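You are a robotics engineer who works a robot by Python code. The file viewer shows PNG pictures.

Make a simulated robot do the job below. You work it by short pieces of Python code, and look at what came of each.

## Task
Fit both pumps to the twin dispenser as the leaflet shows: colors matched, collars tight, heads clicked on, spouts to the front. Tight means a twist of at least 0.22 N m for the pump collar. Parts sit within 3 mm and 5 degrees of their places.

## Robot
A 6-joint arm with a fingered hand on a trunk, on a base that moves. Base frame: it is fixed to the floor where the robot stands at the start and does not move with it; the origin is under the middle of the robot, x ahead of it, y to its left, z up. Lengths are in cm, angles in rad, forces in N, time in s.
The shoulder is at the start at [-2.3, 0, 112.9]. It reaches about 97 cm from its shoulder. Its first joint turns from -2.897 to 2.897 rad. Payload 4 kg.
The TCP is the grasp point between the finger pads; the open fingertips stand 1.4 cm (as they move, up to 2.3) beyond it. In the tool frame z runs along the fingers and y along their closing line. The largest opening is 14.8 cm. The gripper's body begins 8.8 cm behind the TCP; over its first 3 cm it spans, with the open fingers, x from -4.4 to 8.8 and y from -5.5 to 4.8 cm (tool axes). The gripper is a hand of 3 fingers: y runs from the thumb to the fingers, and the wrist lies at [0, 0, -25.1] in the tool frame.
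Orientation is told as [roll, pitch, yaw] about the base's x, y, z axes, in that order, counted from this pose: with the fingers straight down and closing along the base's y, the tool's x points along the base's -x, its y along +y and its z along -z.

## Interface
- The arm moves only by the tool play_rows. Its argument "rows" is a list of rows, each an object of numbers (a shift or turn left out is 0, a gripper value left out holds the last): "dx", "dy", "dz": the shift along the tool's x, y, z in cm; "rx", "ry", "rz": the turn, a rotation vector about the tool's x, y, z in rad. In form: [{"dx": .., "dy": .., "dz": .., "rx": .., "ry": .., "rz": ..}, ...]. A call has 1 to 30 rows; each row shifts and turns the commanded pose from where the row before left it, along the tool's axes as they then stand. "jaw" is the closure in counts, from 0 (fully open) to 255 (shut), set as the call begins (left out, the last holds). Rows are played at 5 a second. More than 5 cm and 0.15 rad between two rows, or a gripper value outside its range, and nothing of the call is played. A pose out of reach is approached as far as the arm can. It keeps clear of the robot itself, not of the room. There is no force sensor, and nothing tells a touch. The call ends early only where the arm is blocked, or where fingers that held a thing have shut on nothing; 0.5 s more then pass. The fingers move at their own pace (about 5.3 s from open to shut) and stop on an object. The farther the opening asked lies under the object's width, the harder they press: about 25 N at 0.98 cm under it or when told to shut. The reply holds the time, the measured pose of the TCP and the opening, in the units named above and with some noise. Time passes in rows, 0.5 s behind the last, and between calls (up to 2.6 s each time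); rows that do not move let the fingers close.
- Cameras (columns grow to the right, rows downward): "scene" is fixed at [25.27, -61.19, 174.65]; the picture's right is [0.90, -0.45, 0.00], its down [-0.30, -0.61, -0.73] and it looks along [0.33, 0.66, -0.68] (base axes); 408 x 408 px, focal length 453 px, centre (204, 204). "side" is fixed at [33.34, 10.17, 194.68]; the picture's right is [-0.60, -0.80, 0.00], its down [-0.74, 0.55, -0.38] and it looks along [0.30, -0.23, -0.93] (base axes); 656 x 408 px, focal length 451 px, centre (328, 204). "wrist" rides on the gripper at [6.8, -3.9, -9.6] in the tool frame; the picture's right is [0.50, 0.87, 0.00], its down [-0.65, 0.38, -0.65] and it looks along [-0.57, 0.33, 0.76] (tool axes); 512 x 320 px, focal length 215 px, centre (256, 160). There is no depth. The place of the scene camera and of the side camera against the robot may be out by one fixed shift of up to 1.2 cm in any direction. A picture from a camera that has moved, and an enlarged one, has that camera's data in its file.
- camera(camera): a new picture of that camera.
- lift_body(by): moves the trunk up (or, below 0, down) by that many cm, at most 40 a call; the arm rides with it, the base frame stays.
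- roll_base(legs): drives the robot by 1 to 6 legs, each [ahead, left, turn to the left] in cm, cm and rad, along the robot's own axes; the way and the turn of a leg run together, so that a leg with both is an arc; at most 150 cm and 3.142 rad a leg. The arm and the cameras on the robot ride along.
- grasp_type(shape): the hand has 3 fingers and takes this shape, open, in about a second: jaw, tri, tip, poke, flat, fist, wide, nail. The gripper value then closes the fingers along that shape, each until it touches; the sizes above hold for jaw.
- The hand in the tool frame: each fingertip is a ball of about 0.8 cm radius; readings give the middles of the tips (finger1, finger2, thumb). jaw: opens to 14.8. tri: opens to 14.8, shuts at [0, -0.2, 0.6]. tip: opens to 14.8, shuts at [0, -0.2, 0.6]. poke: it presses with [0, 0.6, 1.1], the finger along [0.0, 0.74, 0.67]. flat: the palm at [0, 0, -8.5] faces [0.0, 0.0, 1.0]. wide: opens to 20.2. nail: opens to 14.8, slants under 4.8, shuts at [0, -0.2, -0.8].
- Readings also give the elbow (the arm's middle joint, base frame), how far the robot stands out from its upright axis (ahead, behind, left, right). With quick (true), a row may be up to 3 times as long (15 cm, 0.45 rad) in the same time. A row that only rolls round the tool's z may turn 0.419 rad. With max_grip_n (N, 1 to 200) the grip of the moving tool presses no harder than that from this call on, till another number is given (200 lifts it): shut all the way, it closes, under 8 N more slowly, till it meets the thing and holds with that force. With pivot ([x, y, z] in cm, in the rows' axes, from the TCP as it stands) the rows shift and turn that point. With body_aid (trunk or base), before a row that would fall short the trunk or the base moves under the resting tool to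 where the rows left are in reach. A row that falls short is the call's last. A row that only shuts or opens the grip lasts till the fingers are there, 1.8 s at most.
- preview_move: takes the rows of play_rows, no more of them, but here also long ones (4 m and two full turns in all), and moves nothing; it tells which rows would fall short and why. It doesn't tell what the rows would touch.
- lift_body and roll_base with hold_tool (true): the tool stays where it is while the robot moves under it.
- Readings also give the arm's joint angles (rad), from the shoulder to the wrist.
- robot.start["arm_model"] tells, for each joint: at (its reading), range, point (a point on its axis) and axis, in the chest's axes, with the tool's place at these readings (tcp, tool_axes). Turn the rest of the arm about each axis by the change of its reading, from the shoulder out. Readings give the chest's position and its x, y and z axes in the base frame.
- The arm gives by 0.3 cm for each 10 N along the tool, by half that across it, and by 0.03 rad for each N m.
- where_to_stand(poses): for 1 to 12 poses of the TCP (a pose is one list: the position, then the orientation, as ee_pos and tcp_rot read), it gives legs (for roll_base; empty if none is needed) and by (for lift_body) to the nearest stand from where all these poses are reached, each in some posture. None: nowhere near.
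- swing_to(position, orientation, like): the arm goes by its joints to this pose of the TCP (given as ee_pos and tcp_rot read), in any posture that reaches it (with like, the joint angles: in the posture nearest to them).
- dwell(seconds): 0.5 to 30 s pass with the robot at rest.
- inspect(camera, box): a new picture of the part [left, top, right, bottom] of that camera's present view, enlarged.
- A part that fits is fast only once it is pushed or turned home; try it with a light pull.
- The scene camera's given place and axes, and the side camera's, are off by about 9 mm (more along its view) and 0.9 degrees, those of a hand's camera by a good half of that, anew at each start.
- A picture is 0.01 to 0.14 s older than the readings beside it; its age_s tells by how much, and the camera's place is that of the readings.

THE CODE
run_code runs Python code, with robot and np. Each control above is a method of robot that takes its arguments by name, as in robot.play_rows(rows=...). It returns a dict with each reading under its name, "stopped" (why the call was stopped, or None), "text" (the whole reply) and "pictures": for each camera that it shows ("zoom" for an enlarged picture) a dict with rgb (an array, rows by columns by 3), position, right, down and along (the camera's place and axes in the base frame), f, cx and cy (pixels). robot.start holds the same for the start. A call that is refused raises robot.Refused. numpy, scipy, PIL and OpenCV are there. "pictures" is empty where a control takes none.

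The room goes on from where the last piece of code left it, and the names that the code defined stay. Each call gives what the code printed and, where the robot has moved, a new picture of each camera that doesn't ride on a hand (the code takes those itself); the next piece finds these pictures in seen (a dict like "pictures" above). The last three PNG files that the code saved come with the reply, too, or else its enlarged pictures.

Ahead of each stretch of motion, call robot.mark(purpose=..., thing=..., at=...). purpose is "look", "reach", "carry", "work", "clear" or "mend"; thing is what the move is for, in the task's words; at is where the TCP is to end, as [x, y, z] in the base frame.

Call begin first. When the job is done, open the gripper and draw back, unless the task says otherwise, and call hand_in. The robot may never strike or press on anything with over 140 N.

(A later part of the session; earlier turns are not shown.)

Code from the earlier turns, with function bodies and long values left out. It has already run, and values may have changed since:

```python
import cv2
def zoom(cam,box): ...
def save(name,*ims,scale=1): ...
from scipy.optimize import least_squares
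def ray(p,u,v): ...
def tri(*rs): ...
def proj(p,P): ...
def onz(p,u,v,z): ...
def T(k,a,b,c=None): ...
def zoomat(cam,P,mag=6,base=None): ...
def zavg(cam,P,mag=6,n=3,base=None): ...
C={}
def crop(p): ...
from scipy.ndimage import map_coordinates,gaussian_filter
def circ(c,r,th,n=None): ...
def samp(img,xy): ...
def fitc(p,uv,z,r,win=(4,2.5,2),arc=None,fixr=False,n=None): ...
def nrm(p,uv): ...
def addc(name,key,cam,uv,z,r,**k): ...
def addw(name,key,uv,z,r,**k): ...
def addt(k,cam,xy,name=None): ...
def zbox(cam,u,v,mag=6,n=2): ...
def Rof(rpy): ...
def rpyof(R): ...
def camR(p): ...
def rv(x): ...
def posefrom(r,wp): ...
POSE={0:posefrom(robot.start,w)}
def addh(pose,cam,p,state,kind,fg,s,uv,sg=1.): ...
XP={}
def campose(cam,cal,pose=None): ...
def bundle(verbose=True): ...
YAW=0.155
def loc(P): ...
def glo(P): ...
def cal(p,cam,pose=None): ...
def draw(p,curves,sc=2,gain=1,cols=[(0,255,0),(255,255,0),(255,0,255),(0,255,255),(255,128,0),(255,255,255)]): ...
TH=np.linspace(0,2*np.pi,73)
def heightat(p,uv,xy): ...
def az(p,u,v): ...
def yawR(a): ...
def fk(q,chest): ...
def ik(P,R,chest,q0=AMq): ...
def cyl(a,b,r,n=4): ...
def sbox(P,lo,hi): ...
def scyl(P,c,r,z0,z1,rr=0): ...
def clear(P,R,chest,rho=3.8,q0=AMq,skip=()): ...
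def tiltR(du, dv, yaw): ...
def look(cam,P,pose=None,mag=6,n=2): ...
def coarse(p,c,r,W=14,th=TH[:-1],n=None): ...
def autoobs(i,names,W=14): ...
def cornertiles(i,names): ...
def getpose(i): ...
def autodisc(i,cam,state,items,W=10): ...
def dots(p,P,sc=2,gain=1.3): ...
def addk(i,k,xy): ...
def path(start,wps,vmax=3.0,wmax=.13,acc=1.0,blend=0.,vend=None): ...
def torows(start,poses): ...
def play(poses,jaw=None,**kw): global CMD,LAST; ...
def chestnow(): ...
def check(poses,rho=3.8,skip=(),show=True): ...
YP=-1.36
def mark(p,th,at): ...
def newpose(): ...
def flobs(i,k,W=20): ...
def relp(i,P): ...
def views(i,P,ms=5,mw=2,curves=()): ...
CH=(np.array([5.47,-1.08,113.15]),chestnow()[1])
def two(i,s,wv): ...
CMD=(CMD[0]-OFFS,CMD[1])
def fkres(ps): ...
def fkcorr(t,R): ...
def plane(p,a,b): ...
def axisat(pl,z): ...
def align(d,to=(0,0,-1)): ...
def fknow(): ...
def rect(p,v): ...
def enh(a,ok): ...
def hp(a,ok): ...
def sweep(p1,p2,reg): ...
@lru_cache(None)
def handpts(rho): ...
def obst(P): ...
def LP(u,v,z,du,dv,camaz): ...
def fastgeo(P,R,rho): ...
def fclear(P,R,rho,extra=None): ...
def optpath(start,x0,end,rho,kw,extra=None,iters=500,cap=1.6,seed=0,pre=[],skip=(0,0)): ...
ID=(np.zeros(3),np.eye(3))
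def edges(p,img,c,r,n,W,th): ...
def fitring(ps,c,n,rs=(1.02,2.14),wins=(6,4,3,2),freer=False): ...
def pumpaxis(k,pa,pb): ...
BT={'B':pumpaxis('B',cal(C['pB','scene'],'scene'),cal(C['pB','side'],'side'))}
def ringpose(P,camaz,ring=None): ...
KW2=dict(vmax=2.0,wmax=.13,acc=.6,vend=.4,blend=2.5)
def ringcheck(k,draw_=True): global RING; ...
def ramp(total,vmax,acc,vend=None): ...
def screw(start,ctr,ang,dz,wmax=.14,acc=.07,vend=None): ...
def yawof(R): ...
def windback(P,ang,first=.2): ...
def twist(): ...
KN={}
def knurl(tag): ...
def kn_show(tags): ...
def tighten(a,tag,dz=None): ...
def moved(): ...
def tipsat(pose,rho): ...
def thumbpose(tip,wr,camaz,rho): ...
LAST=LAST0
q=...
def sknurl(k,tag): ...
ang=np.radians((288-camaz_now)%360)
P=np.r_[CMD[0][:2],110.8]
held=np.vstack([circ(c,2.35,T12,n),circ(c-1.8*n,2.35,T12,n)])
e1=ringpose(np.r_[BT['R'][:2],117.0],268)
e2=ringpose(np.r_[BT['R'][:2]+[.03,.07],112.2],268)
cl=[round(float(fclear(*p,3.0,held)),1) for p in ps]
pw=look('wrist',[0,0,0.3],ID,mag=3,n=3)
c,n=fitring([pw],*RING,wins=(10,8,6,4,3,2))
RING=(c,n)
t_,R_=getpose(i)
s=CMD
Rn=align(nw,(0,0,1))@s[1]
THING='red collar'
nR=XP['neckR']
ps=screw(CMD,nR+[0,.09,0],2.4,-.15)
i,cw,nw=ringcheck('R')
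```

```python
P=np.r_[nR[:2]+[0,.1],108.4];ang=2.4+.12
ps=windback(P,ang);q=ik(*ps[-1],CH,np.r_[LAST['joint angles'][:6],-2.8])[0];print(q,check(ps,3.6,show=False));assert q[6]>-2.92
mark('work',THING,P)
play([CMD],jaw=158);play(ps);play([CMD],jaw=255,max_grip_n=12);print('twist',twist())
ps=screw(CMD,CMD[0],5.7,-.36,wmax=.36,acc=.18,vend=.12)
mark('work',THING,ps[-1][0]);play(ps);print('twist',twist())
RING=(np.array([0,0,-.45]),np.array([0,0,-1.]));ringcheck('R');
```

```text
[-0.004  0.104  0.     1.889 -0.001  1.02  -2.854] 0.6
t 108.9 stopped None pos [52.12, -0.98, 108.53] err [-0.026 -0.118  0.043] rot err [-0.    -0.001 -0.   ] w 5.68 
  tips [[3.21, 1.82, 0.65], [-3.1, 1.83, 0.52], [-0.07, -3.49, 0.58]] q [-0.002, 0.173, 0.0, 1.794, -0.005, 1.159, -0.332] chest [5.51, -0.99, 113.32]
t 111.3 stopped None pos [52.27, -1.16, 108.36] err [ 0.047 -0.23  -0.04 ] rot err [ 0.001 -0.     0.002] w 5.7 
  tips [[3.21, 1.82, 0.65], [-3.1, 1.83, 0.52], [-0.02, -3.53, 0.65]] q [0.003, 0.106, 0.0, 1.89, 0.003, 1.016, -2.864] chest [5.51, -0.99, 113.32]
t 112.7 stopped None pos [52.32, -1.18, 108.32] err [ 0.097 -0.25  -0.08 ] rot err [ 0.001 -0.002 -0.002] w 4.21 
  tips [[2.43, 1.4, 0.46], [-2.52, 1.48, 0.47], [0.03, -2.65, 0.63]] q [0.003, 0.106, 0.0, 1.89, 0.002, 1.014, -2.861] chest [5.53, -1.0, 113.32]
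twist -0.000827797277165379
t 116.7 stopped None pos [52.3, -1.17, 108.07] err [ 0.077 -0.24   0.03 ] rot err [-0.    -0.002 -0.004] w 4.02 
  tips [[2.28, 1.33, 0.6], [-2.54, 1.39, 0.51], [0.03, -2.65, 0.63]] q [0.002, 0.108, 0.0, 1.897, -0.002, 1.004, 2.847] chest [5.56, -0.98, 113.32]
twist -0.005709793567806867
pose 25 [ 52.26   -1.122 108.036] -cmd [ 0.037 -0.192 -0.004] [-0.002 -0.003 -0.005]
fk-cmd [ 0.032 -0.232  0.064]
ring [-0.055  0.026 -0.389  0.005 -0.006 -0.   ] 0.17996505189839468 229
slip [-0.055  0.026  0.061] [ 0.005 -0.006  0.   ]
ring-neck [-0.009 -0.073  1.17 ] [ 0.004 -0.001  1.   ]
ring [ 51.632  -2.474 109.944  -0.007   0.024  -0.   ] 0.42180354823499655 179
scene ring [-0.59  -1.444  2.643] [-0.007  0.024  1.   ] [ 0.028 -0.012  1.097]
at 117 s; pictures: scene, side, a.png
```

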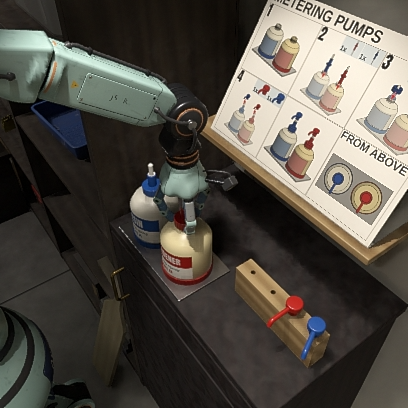

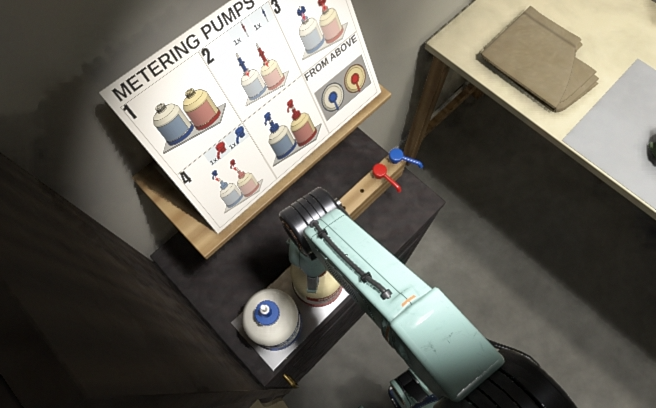

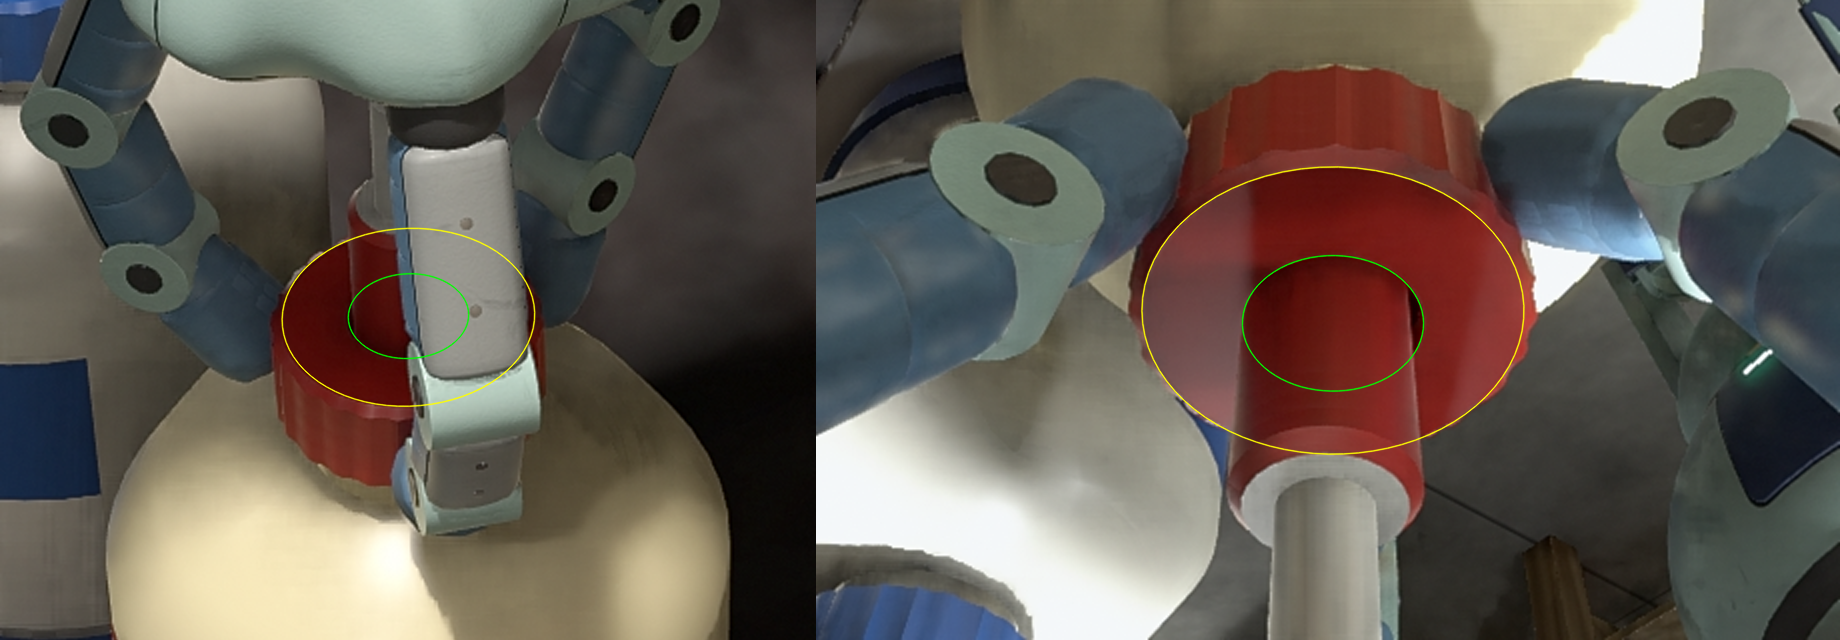

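```python
P=np.r_[CMD[0][:2]+[-.02,.06],108.12]
ps=windback(P,5.6)
mark('work',THING,P)
play([CMD],jaw=158);play(ps)
play([CMD],jaw=255,max_grip_n=20);print('twist',twist());RING=(np.array([0,0,-.28]),np.array([0,0,-1.]));knurl('a')
ps=screw(CMD,CMD[0],4.7,-.3,wmax=.34,acc=.18,vend=.06)
mark('work',THING,ps[-1][0])
play(ps);print('twist',twist());knurl('b');sknurl('R','s0');kn_show('ab');moved()
p=look('scene',nR+[0,0,1]);save('a.png',draw(p,[circ(nR+[0,0,.8],2.14,TH)],2,1.2))
```

```text
t 117.6 stopped None pos [52.19, -1.16, 108.15] err [-0.033 -0.23   0.11 ] rot err [-0.001 -0.    -0.002] w 5.52 
  tips [[3.09, 1.8, 0.65], [-3.08, 1.8, 0.54], [0.03, -3.67, 0.62]] q [0.002, 0.108, 0.0, 1.895, -0.002, 1.007, 2.843] chest [5.52, -0.99, 113.32]
t 121.2 stopped None pos [52.15, -1.1, 108.13] err [-0.053 -0.23   0.01 ] rot err [-0.003  0.001  0.001] w 5.53 
  tips [[3.09, 1.8, 0.65], [-3.08, 1.8, 0.54], [0.03, -3.67, 0.62]] q [0.002, 0.108, 0.0, 1.892, -0.003, 1.012, -2.758] chest [5.51, -0.99, 113.32]
t 122.6 stopped None pos [52.2, -1.13, 108.08] err [-0.003 -0.26  -0.04 ] rot err [-0.002 -0.    -0.003] w 3.94 
  tips [[2.26, 1.42, 0.52], [-2.44, 1.54, 0.49], [-0.02, -2.57, 0.58]] q [0.002, 0.108, 0.0, 1.894, -0.003, 1.011, -2.754] chest [5.54, -0.99, 113.32]
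twist -0.0041879339982078346
t 126.4 stopped None pos [52.31, -1.12, 107.79] err [ 0.107 -0.25  -0.03 ] rot err [ 0.002 -0.002  0.001] w 3.98 
  tips [[2.41, 1.26, 0.53], [-2.43, 1.44, 0.41], [0.01, -2.68, 0.66]] q [0.002, 0.112, 0.0, 1.899, 0.003, 1.0, 1.936] chest [5.56, -0.97, 113.33]
twist 0.0026002996303783185
plate corner shift px ((0.013417888405207634, 0.0007633052497837411), 0.989737963212861) 0.0 0.0
at 126 s; pictures: scene, side, b.png, a.png
```

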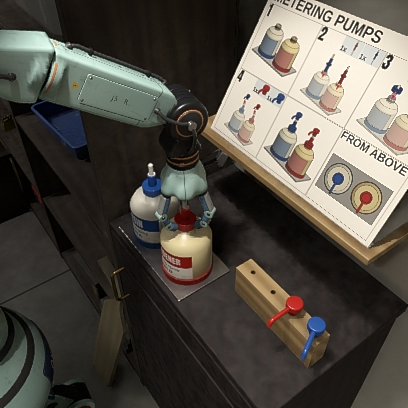

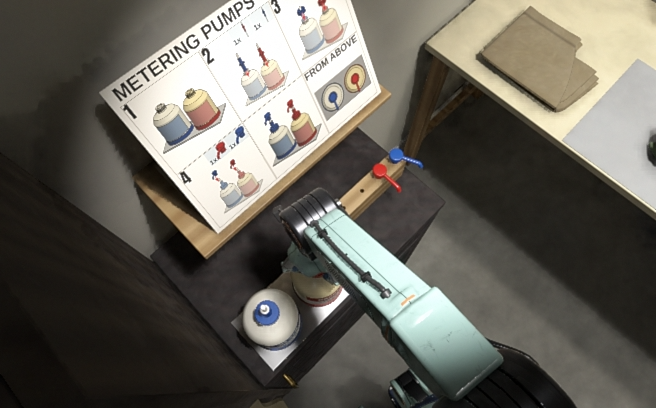

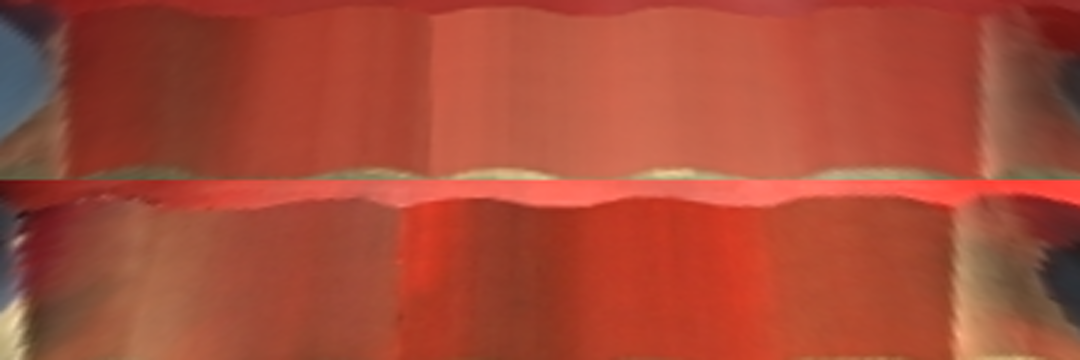

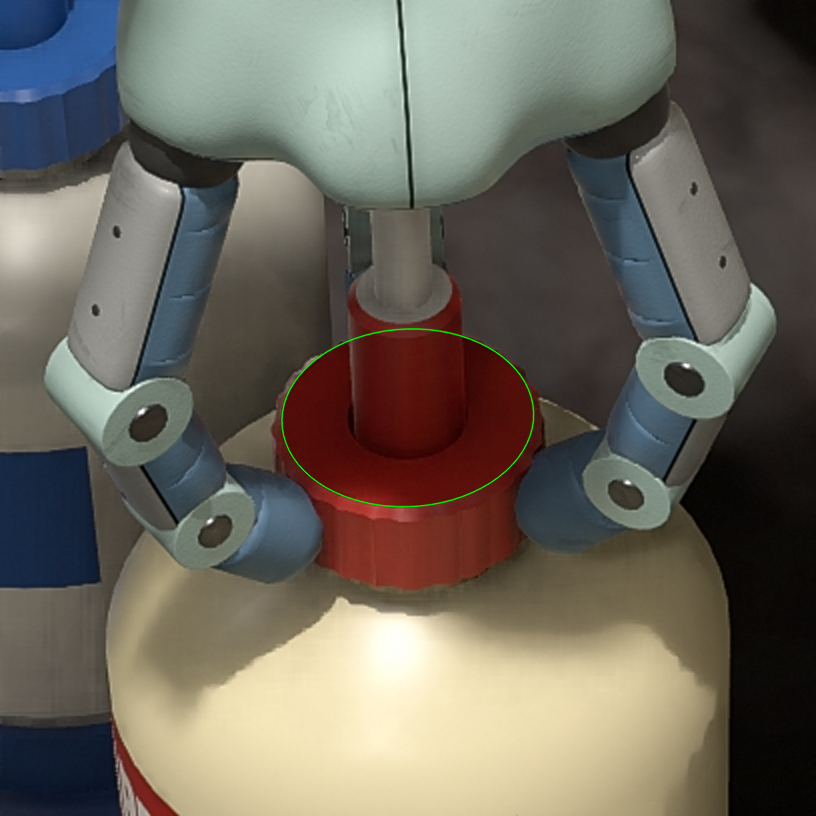

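```python
tighten(.33,'c');sknurl('R','s1');kn_show(['s0','s1']);moved()
save('a.png',np.vstack([np.clip(KN[k]/KN[k].mean()*100,0,255) for k in 'abc']),scale=3)
```

```text
t 127.9 stopped None pos [52.24, -1.0, 107.85] err [ 0.037 -0.13   0.051] rot err [ 0.002 -0.006  0.018] w 3.94 
  tips [[2.51, 0.97, 0.48], [-2.31, 1.62, 0.56], [0.01, -2.68, 0.66]] q [0.003, 0.11, 0.0, 1.902, 0.005, 0.997, 2.25] chest [5.51, -0.95, 113.32]
twist 0.016521475482306536
plate corner shift px ((0.019056585492407407, -0.028625935377576184), 0.9946849225627051) 0.0 0.0
at 128 s; pictures: scene, side, b.png, a.png
```

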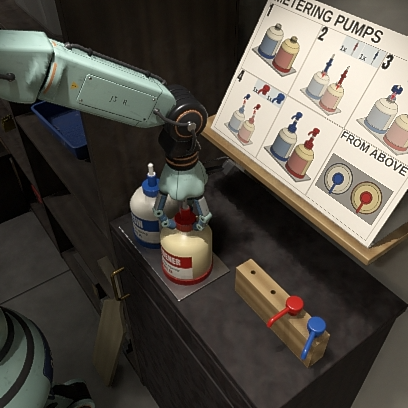

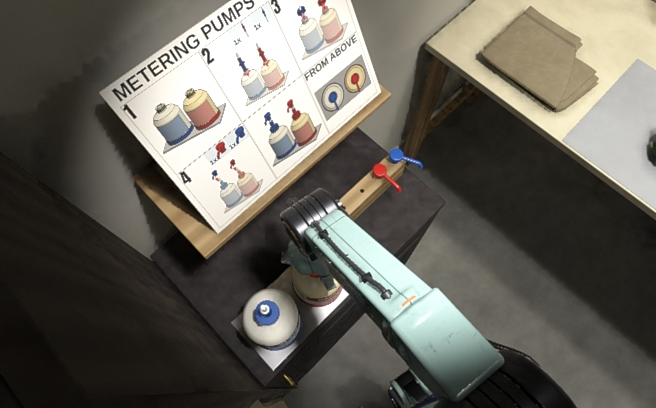

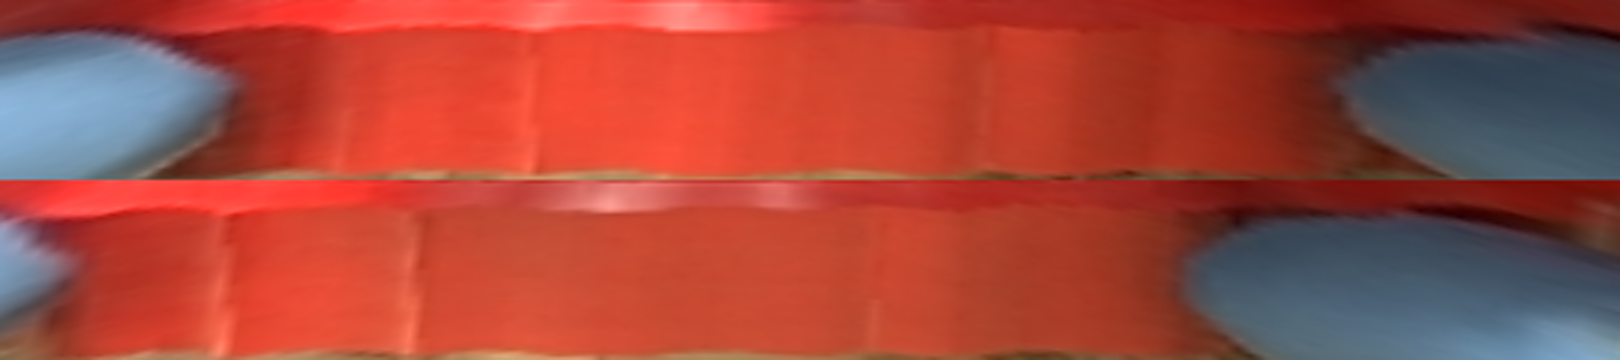

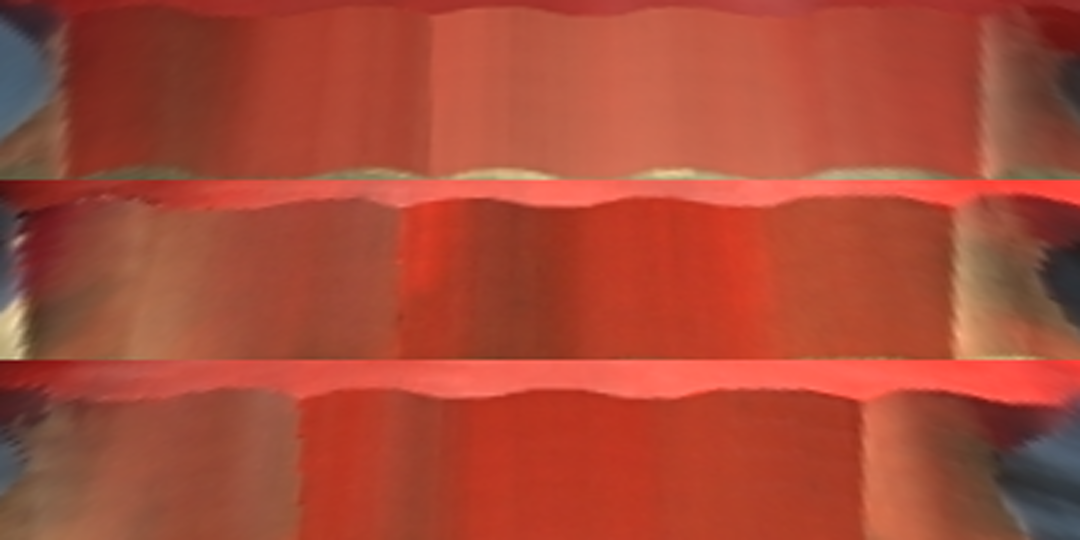

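```python
tighten(.08,'d',0);sknurl('R','s2');kn_show(['s1','s2'])
HP={}
for k,P in[('R',glo([57.9,-35.1,103])),('B',glo([57.9,-40.6,103]))]:
    HP[k]=(cal(C['head'+k,'scene'],'scene'),cal(C['head'+k,'side'],'side'))
pw6=cal(C['heads','w6'],'wrist',6)
save('a.png',np.vstack([np.hstack([draw(HP[k][0],[],2)[150:780],draw(HP[k][1],[],2)[186:816,400:1100]]) for k in'RB']));save('c.png',draw(pw6,[],2.5))
```

```text
t 128.6 stopped None pos [52.25, -1.01, 107.84] err [ 0.047 -0.14   0.041] rot err [ 0.002 -0.005  0.019] w 3.94 
  tips [[2.42, 1.01, 0.57], [-2.31, 1.62, 0.56], [0.01, -2.68, 0.66]] q [0.002, 0.108, 0.0, 1.904, 0.002, 0.995, 2.33] chest [5.46, -0.91, 113.2]
twist 0.019135649885623822
at 129 s; pictures: scene, side, b.png, a.png, c.png
```

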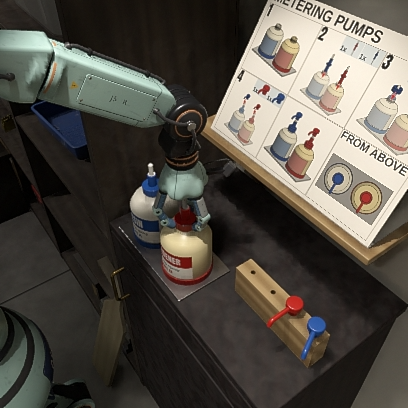

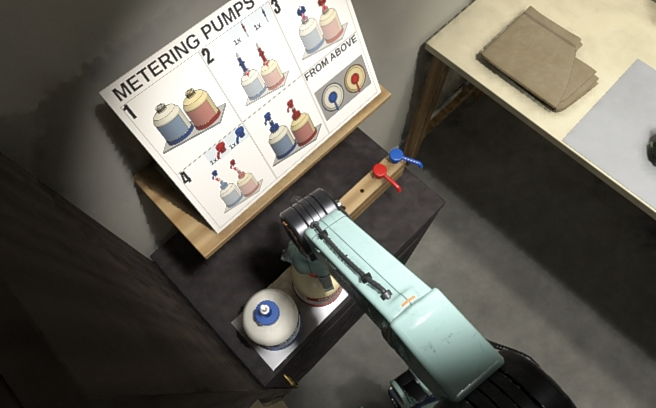

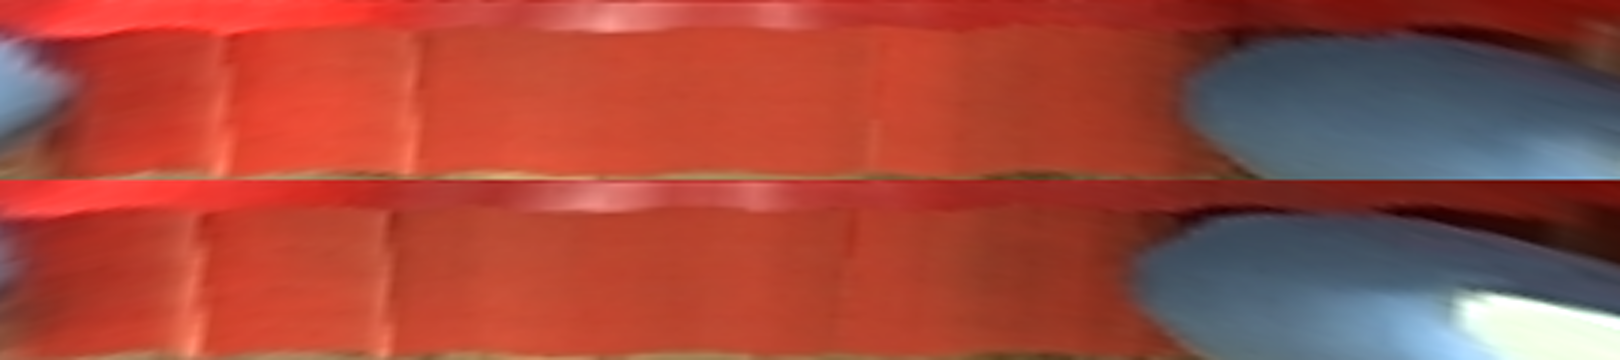

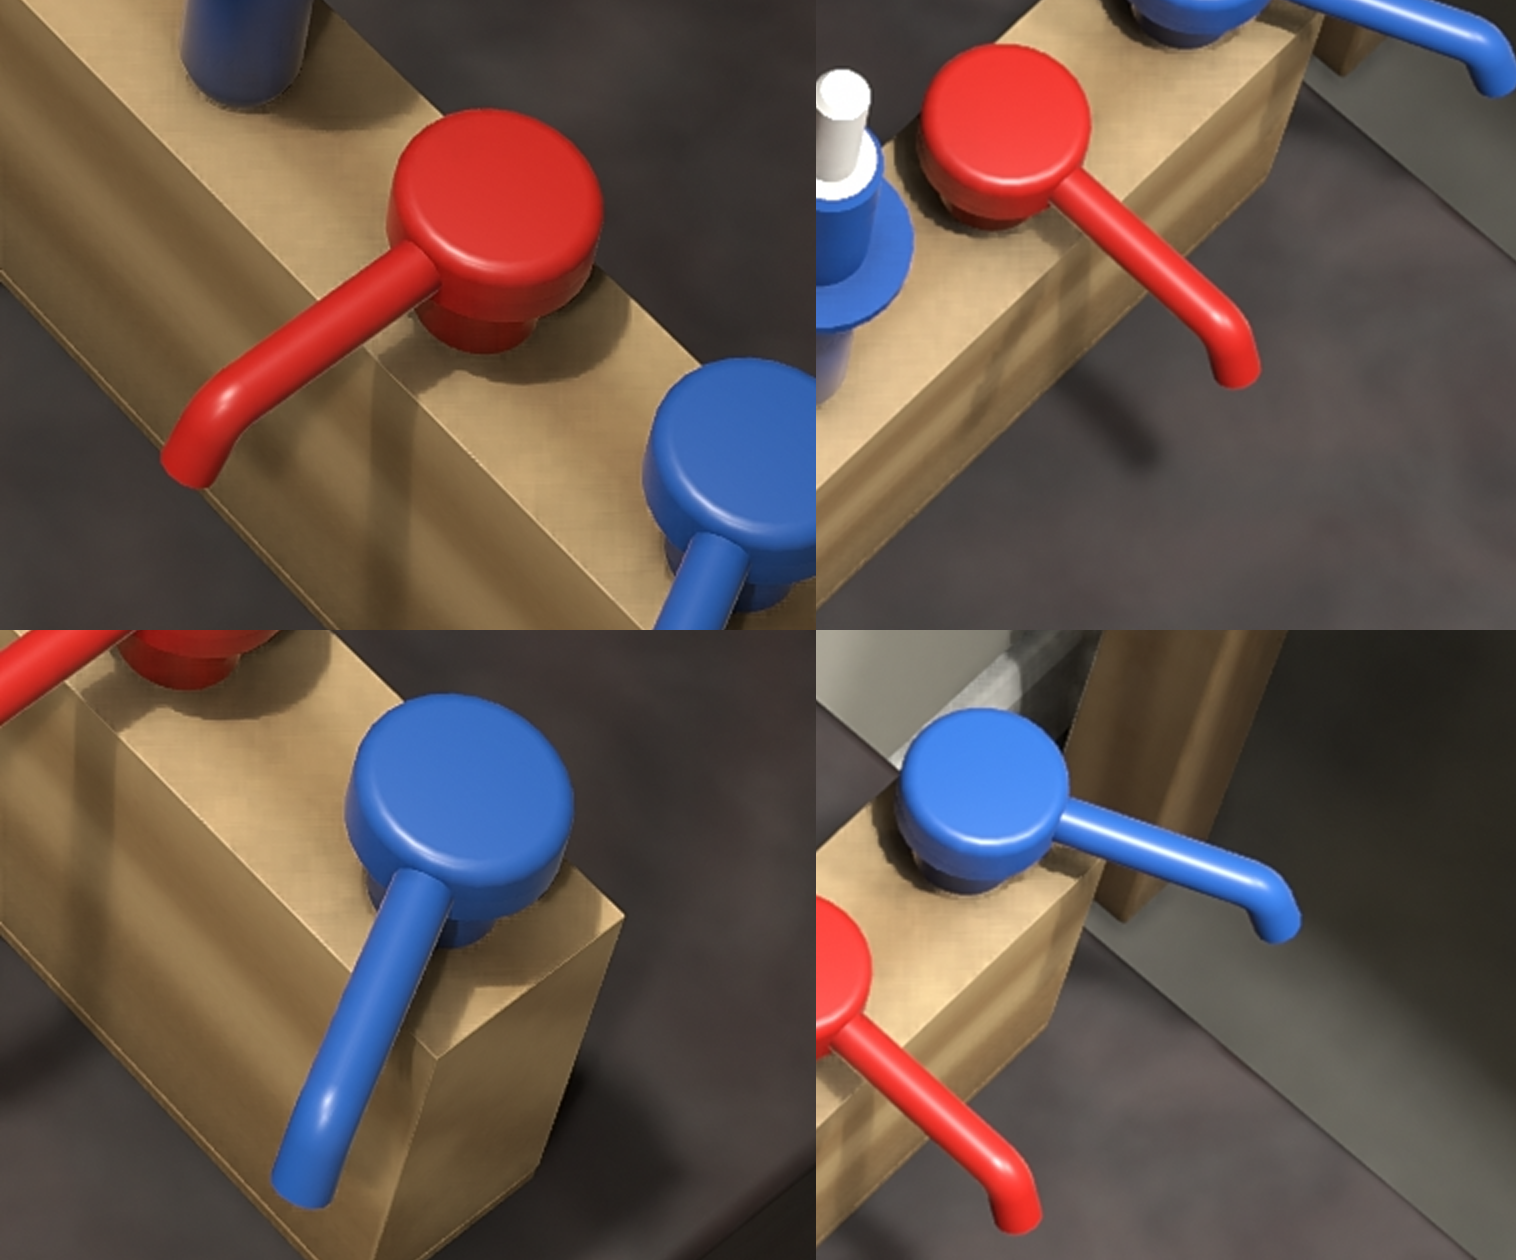

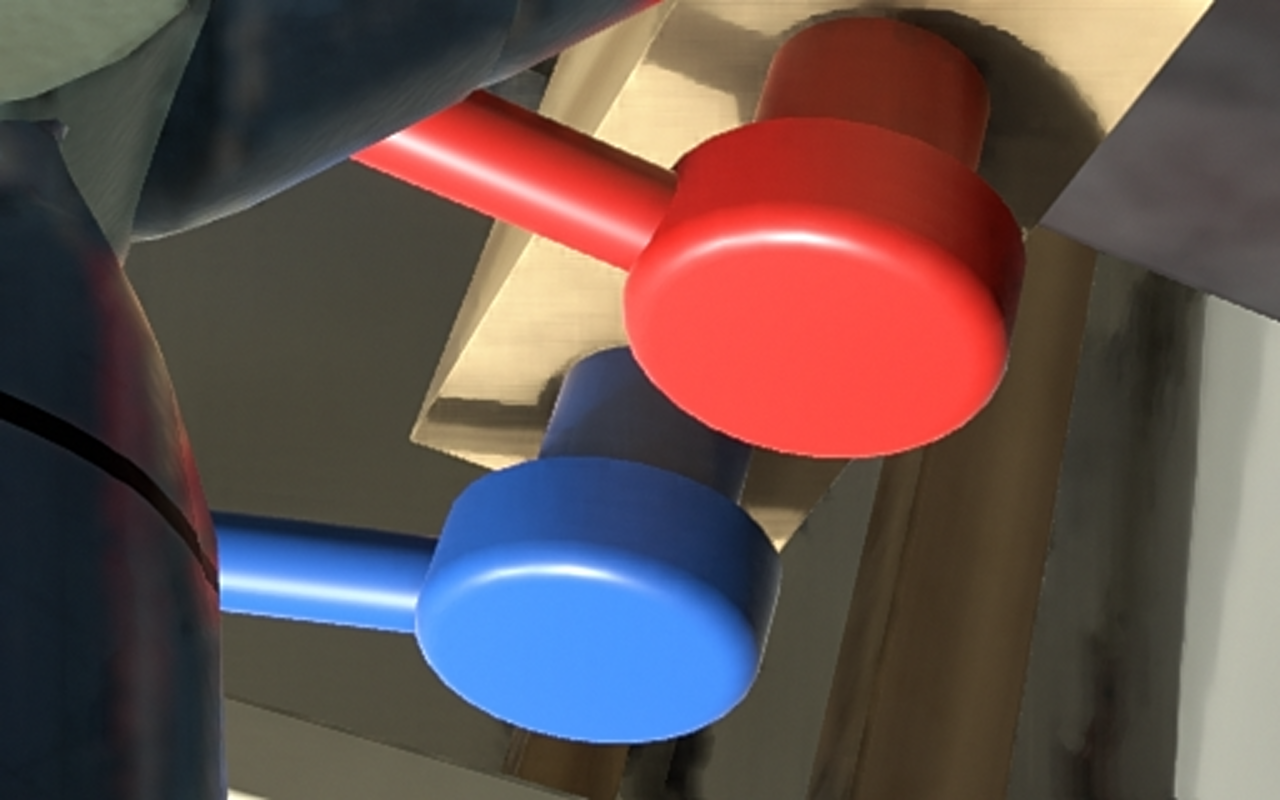

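```python
def chroma(p,k):
    a=gaussian_filter(p['rgb'].astype(float),(.6,.6,0));r_,g_,b_=a[...,0],a[...,1],a[...,2]
    return (r_-1.75*g_)/ (r_+g_+20) if k=='R' else (b_-1.12*r_-.62*g_)/(b_+g_+20)
def contour(p,k,thr=0,step=2):
    m=cv2.resize(chroma(p,k).astype(np.float32),None,fx=4,fy=4,interpolation=cv2.INTER_LINEAR)>thr
    cs,_=cv2.findContours(m.astype(np.uint8),cv2.RETR_LIST,cv2.CHAIN_APPROX_NONE);e=np.vstack([c[::4*step,0] for c in cs if len(c)>120]);e=(e+.5)/4
    h,wd=p['rgb'].shape[:2];return e[(e[:,0]>2)&(e[:,1]>2)&(e[:,0]<wd-2)&(e[:,1]<h-2)]
HM=np.array([1.6,1.3,.25,.95,2.9,.6,5.2,.9,5.7,1.8,.4])
def seg(P,a,b):
    ab=b-a;t=np.clip((P-a)@ab/(ab@ab),0,1);return np.linalg.norm(P-a-t[...,None]*ab,axis=-1)
def hsdf(P,m):
    rc,hc,fl,rs,Ht,d0,L1,d1,L2,d2,rp=m;r=np.hypot(P[...,0],P[...,1]);z=P[...,2]
    def bx(a,b): return np.hypot(np.maximum(a,0),np.maximum(b,0))+np.minimum(np.maximum(a,b),0)
    cap=np.maximum(bx(r-rc+fl,z+fl)-fl,bx(r-rc,-hc-z));so=bx(r-rs,np.maximum(z+.5,-Ht-z))
    sp=np.minimum(seg(P,np.array([1,0,-d0]),np.array([L1,0,-d1])),seg(P,np.array([L1,0,-d1]),np.array([L2,0,-d2])))-rp
    return np.minimum(np.minimum(cap,so),sp)
def hR(x): return rv([x[3],x[4],0])@rv([0,0,x[5]])
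def raymin(p,e,x,m):
    D=p['along']+np.outer((e[:,0]-p['cx'])/p['f'],p['right'])+np.outer((e[:,1]-p['cy'])/p['f'],p['down']);D/=np.linalg.norm(D,axis=1)[:,None]
    R=hR(x);o=(p['position']-x[:3])@R;D=D@R;s=-(D@o)
    for span,n in((7.5,61),(.25,21),(.025,11)):
        ss=s[:,None]+np.linspace(-span,span,n);v=hsdf(o+ss[...,None]*D[:,None],m);j=v.argmin(1);s=ss[np.arange(len(s)),j]
    return v.min(1)
def fithead(ps,k,x,free=(0,1,2,5),fitm=False,gates=(.5,.25,.1,.05),thr=0,es=None):
    global HM
    x=np.array(x,float);free=list(free);es=es or [contour(p,k,thr) for p in ps];m=HM.copy()
    for g in gates:
        E=[e[abs(raymin(p,e,x,m))<g] for p,e in zip(ps,es)]
        def un(y): z=x.copy();z[free]=y[:len(free)];return z,(y[len(free):] if fitm else m)
        o=least_squares(lambda y:np.concatenate([raymin(p,e,*un(y)) for p,e in zip(ps,E) if len(e)]),np.r_[x[free],m if fitm else []],loss='cauchy',f_scale=g/4,diff_step=None,max_nfev=15)
        x,m=un(o.x)
    if fitm: HM=m;print('model',m)
    print(k,'loc',loc(x[:3]),'tilt',x[3:5],'spout deg from front',(np.degrees(x[5]-YAW))%360-180,'res',np.median(abs(o.fun)).round(4),[len(e) for e in E]);return x,E
def hcurves(x):
    rc,hc,fl,rs,Ht,d0,L1,d1,L2,d2,rp=HM;R=hR(x)
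    return [x[:3]+c@R.T for c in[circ([0,0,0],rc-fl,TH),circ([0,0,-hc],rc,TH),circ([0,0,-Ht],rs,TH),np.array([[1.6,0,-d0],[L1,0,-d1],[L2,0,-d2]])]]
HX={}
HX['R'],E=fithead([*HP['R'],pw6],'R',[*glo([57.9,-35.1,103.15]),0,0,YAW+np.pi+.1],fitm=True)
HX['B'],E=fithead([*HP['B'],pw6],'B',[*glo([57.9,-40.6,103.15]),0,0,YAW+np.pi+.65])
save('a.png',*[draw(HP[k][0],hcurves(HX[k]),2) for k in'RB']);save('b.png',draw(pw6,hcurves(HX['R'])+hcurves(HX['B']),2))
```

```text
model [    1.578     1.242     0.193     0.976     3.048     0.951     9.842     2.152 -9913.642  4130.289     0.329]
R loc [ 57.881 -35.097 103.29 ] tilt [0. 0.] spout deg from front 7.3330750738115 res 0.0114 [168, 154, 328]
B loc [ 57.84  -40.606 103.295] tilt [0. 0.] spout deg from front 35.01529524515834 res 0.0219 [107, 109, 189]
at 129 s; pictures: a.png, b.png
```

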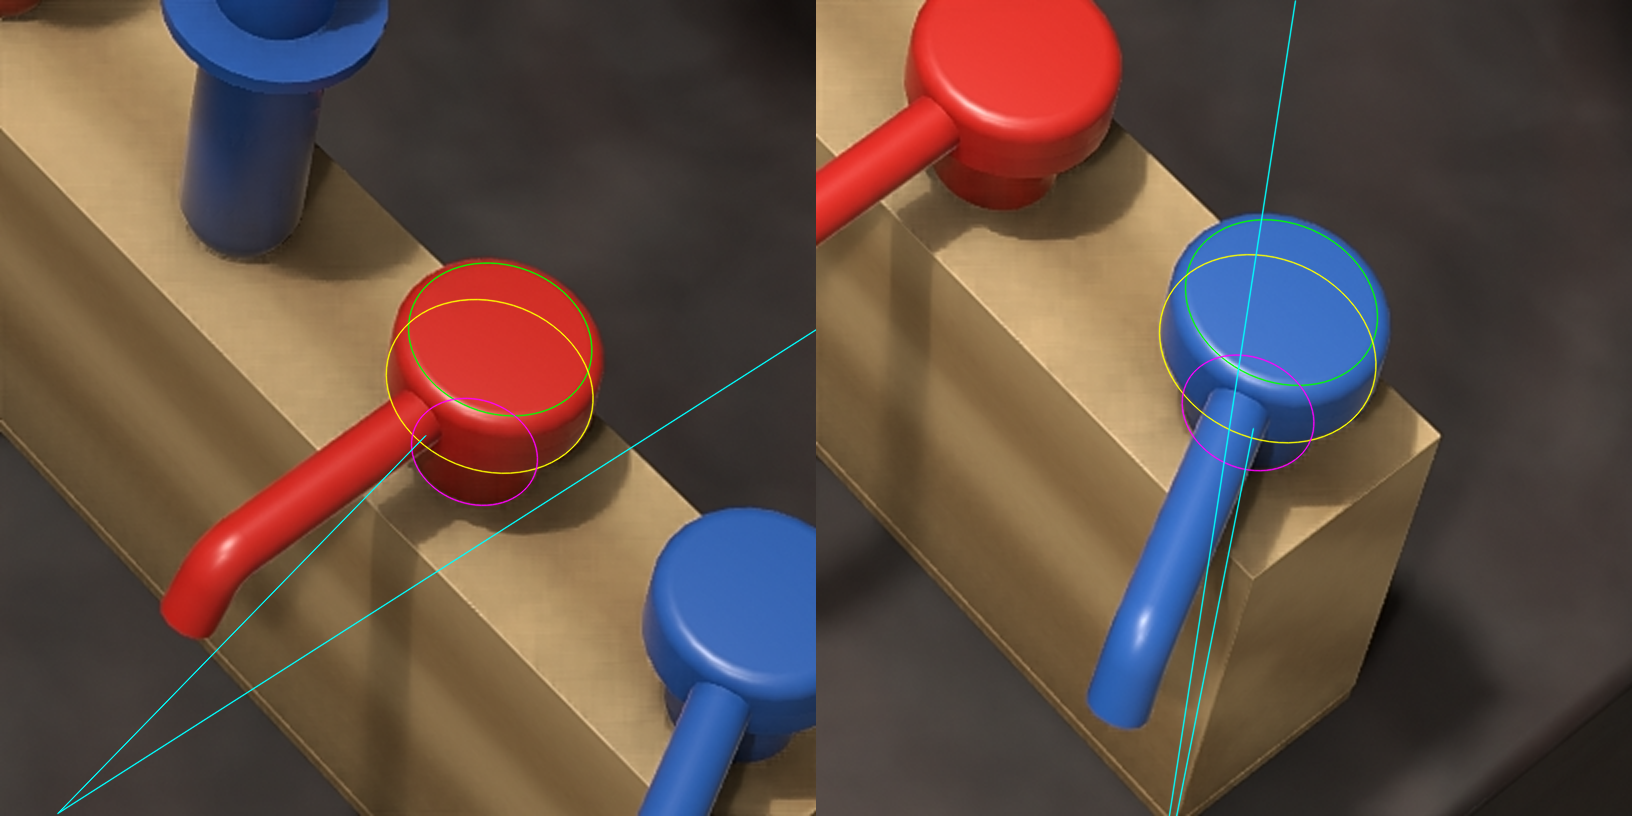

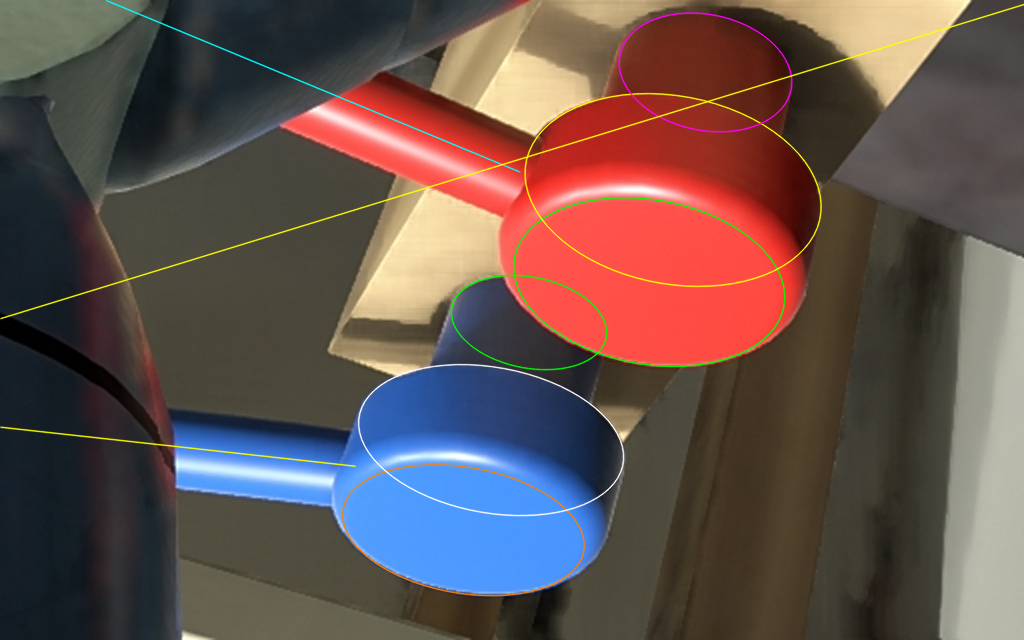

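```python
a,b=HP['R']
def tt(s,d): return tri(ray(a,s[0]/2,(s[1]+150)/2),ray(b,(d[0]-816+400)/2,(d[1]+186)/2))[0]-HX['R'][:3]
el,tp=tt((222,402),(1226,322)),tt((190,460),(1237,366));print(loc(el),loc(tp))
HM=np.array([1.58,1.25,.2,.975,3.05,.55,np.hypot(*el[:2]),-el[2],np.hypot(*tp[:2]),-tp[2],.4]);print(HM)
HX['R'][5]=np.arctan2(el[1],el[0])
HX['R'],E=fithead([*HP['R'],pw6],'R',HX['R'],fitm=True,gates=(.15,.08,.05))
a,b=HP['B'];e2=tri(ray(a,322/2,(1118-630+150)/2),ray(b,(1272-816+400)/2,(890-630+186)/2))[0]-HX['B'][:3];HX['B'][5]=np.arctan2(e2[1],e2[0])
HX['B'],E=fithead([*HP['B'],pw6],'B',HX['B'],gates=(.2,.1,.05))
save('a.png',*[draw(HP[k][0],hcurves(HX[k]),2) for k in'RB'])
im=draw(HP['B'][0],[],2)
for x in contour(HP['B'][0],'B')*2: cv2.circle(im,(int(x[0]),int(x[1])),1,(255,255,0),-1)
save('b.png',im)
```

```text
[-5.579 -0.009 -0.686] [-6.082  0.007 -1.829]
[1.58  1.25  0.2   0.975 3.05  0.55  5.579 0.686 6.082 1.829 0.4  ]
model [1.578 1.217 0.157 0.977 3.026 0.657 5.594 0.836 6.085 1.794 0.442]
R loc [ 57.882 -35.097 103.268] tilt [0. 0.] spout deg from front -0.0932511466780852 res 0.0109 [292, 233, 327]
B loc [ 57.881 -40.618 103.216] tilt [0. 0.] spout deg from front 24.95663471527058 res 0.0158 [181, 189, 193]
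at 129 s; pictures: a.png, b.png
```

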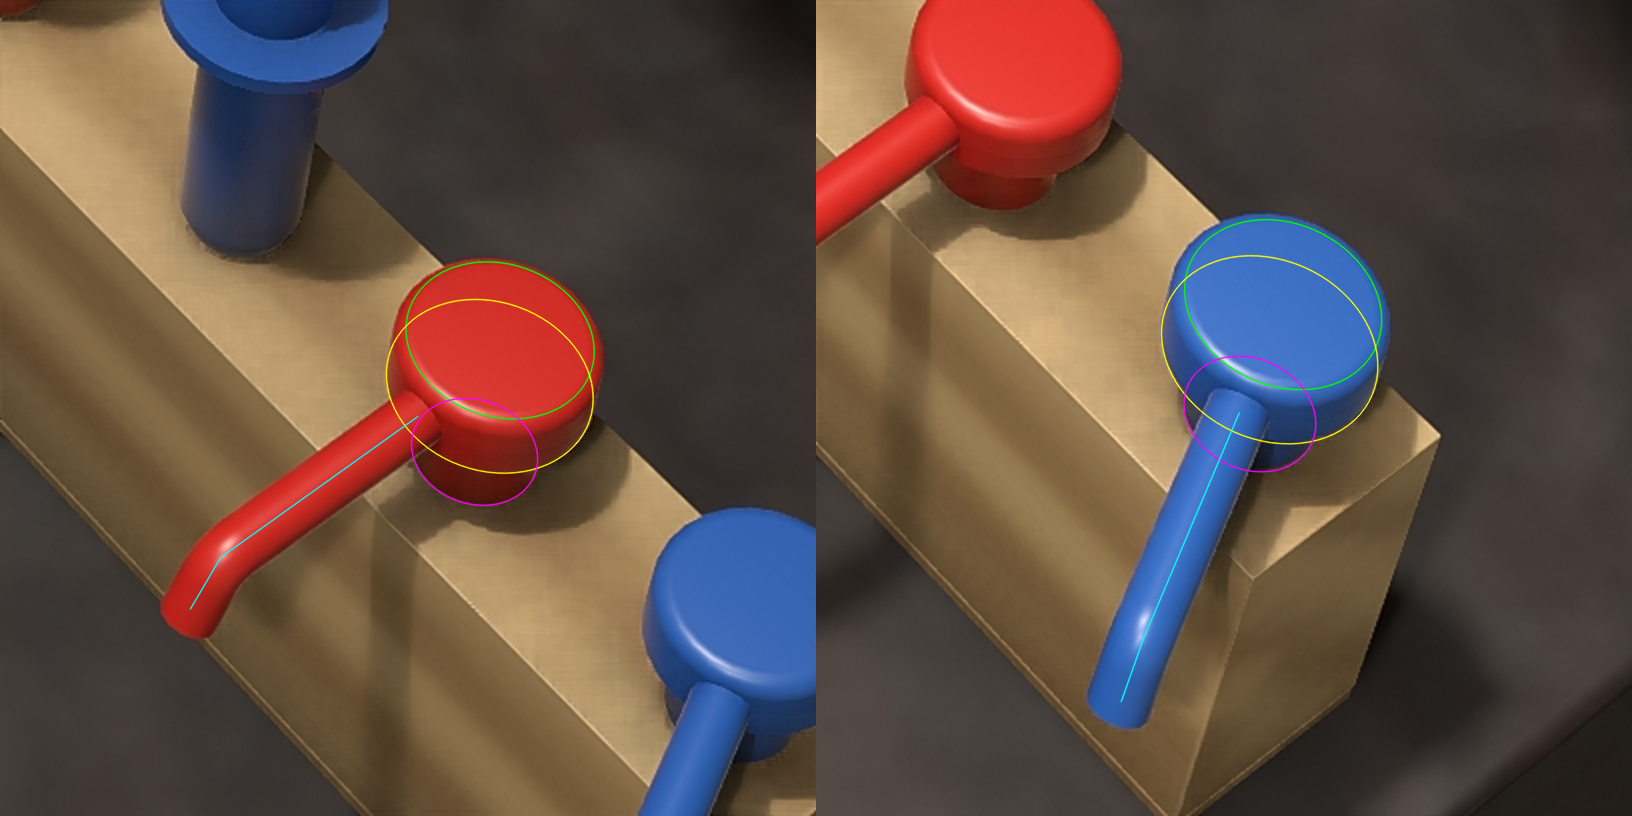

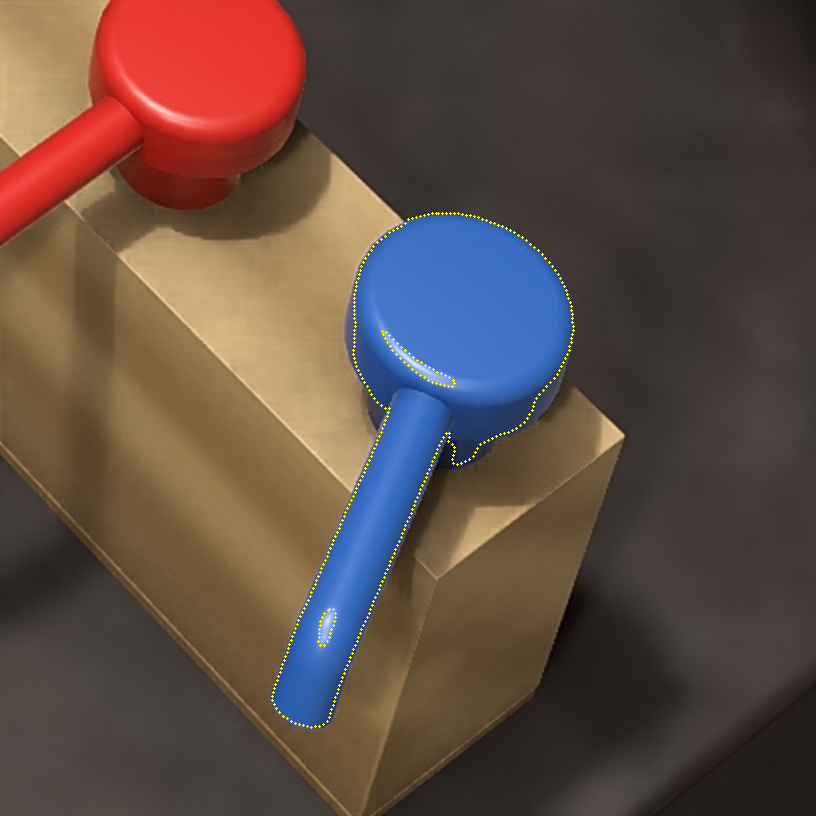

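```python
def chroma(p,k):
    a=gaussian_filter(p['rgb'].astype(float),(.6,.6,0));r_,g_,b_=a[...,0],a[...,1],a[...,2]
    return (r_-1.75*g_)/(r_+g_+20) if k=='R' else (b_-1.22*r_)/(b_+r_+20)
HX['B'],E=fithead([*HP['B'],pw6],'B',HX['B'],gates=(.2,.1,.05))
hb=loc(HX['B'][:3]);gH=LP(hb[0]+.03,hb[1]+.07,103.33,0,0,71);pre=(gH[0]+[0,0,3.2],gH[1]);u0,v0,z0=loc(CMD[0]);cz=np.degrees(yawof(CMD[1])-YP)+123.2-360;print(cz)
ps=path(CMD,[LP(u0,v0-.3,110.6,0,0,cz),LP(52,-15,110.8,0,0,cz+8),LP(53.6,-33,109,0,0,64),pre,gH],vmax=2.6,wmax=.14,acc=.7,vend=.3,blend=1.8)
check(ps,[3.6,3.3]+[3.1]*40);print(robot.preview_move(rows=torows(CMD,ps))['text'])
```

```text
B loc [ 57.877 -40.611 103.266] tilt [0. 0.] spout deg from front 24.722451342987682 res 0.0121 [293, 185, 241]
-23.64691744245937
0 [ 51.443  -8.99  108.465] [(('fing', 'botR'), 0.7), (('fing', 'pumpR'), 1.87)] [0.   0.1  0.   1.89 0.   1.02 2.35] 
1 [ 51.458  -9.276 109.641] [(('fing', 'botR'), 1.42), (('fing', 'pumpR'), 1.57)] [0.01 0.09 0.   1.87 0.   1.05 2.34] 
2 [ 51.564 -10.473 110.575] [(('fing', 'pumpR'), 0.95), (('fing', 'botR'), 1.62)] [0.04 0.09 0.   1.84 0.01 1.08 2.28] 
3 [ 51.796 -12.886 110.727] [(('fing', 'pumpR'), 1.37), (('fing', 'botR'), 1.77)] [0.09 0.11 0.   1.81 0.01 1.09 2.17] 
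4 [ 52.012 -15.157 110.742] [(('fing', 'botR'), 2.47), (('fing', 'pumpR'), 2.75)] [0.14 0.13 0.   1.79 0.02 1.1  2.03] 
5 [ 52.177 -16.986 110.601] [(('cam', 'ledge'), 3.11), (('cam', 'leaf'), 3.37)] [0.18 0.15 0.   1.76 0.03 1.1  1.87] 
6 [ 52.331 -18.72  110.428] [(('cam', 'ledge'), 2.92), (('cam', 'leaf'), 3.2)] [0.22 0.17 0.   1.74 0.03 1.11 1.69] 
7 [ 52.485 -20.454 110.255] [(('cam', 'ledge'), 2.65), (('cam', 'leaf'), 2.96)] [0.25 0.19 0.   1.71 0.04 1.11 1.52] 
8 [ 52.639 -22.187 110.081] [(('cam', 'ledge'), 2.52), (('cam', 'leaf'), 2.88)] [0.29 0.21 0.   1.69 0.04 1.12 1.35] 
9 [ 52.793 -23.921 109.908] [(('cam', 'ledge'), 2.53), (('cam', 'leaf'), 2.99)] [0.32 0.24 0.   1.66 0.05 1.12 1.19] 
10 [ 52.947 -25.655 109.735] [(('cam', 'ledge'), 2.71), (('cam', 'leaf'), 3.28)] [0.35 0.26 0.   1.62 0.05 1.13 1.02] 
11 [ 53.101 -27.389 109.561] [(('cam', 'ledge'), 3.06), (('cam', 'leaf'), 3.75)] [0.38 0.29 0.   1.59 0.05 1.14 0.86] 
12 [ 53.255 -29.123 109.388] [(('cam', 'ledge'), 3.56), (('cam', 'leaf'), 4.37)] [0.41 0.32 0.   1.55 0.06 1.15 0.69] 
13 [ 53.409 -30.856 109.214] [(('cam', 'ledge'), 4.18), (('fing', 'ledge'), 4.73)] [0.44 0.35 0.   1.51 0.06 1.16 0.53] 
14 [ 53.66  -32.622 108.994] [(('fing', 'ledge'), 4.64), (('cam', 'ledge'), 4.79)] [0.46 0.38 0.   1.46 0.06 1.18 0.38] 
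15 [ 54.506 -34.586 108.48 ] [(('fing', 'ledge'), 4.13), (('cam', 'ledge'), 4.38)] [0.48 0.44 0.   1.39 0.06 1.2  0.3 ] 
16 [ 55.601 -36.503 107.852] [(('cam', 'ledge'), 3.47), (('hand', 'ledge'), 3.55)] [0.5  0.5  0.   1.3  0.07 1.22 0.25] 
17 [ 56.559 -38.181 107.303] [(('hand', 'ledge'), 2.68), (('cam', 'ledge'), 2.74)] [0.51 0.56 0.   1.22 0.07 1.25 0.21] 
18 [ 57.338 -39.545 106.768] [(('hand', 'ledge'), 2.03), (('cam', 'ledge'), 2.15)] [0.52 0.61 0.   1.15 0.07 1.27 0.18] 
19 [ 57.749 -40.265 105.959] [(('hand', 'ledge'), 1.82), (('cam', 'ledge'), 1.85)] [0.52 0.64 0.   1.12 0.07 1.27 0.17] 
20 [ 57.899 -40.527 105.04 ] [(('hand', 'ledge'), 1.77), (('cam', 'ledge'), 1.93)] [0.52 0.65 0.   1.12 0.07 1.26 0.16] 
21 [ 57.907 -40.541 104.191] [(('hand', 'ledge'), 1.88), (('cam', 'ledge'), 2.22)] [0.52 0.66 0.   1.13 0.07 1.24 0.16] 
22 [ 57.907 -40.541 103.617] [(('hand', 'ledge'), 2.04), (('cam', 'ledge'), 2.23)] [0.52 0.66 0.   1.14 0.07 1.23 0.16] 
23 [ 57.907 -40.541 103.33 ] [(('hand', 'ledge'), 2.17), (('cam', 'ledge'), 2.29)] [0.52 0.67 0.   1.14 0.07 1.22 0.16] 
every row is in reach
fingertips at the last pose, as now bent (base frame): [[65.9, -30.1, 103.0], [63.3, -34.1, 103.0], [61.4, -29.6, 102.9]]
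at 129 s; pictures: scene, side
```

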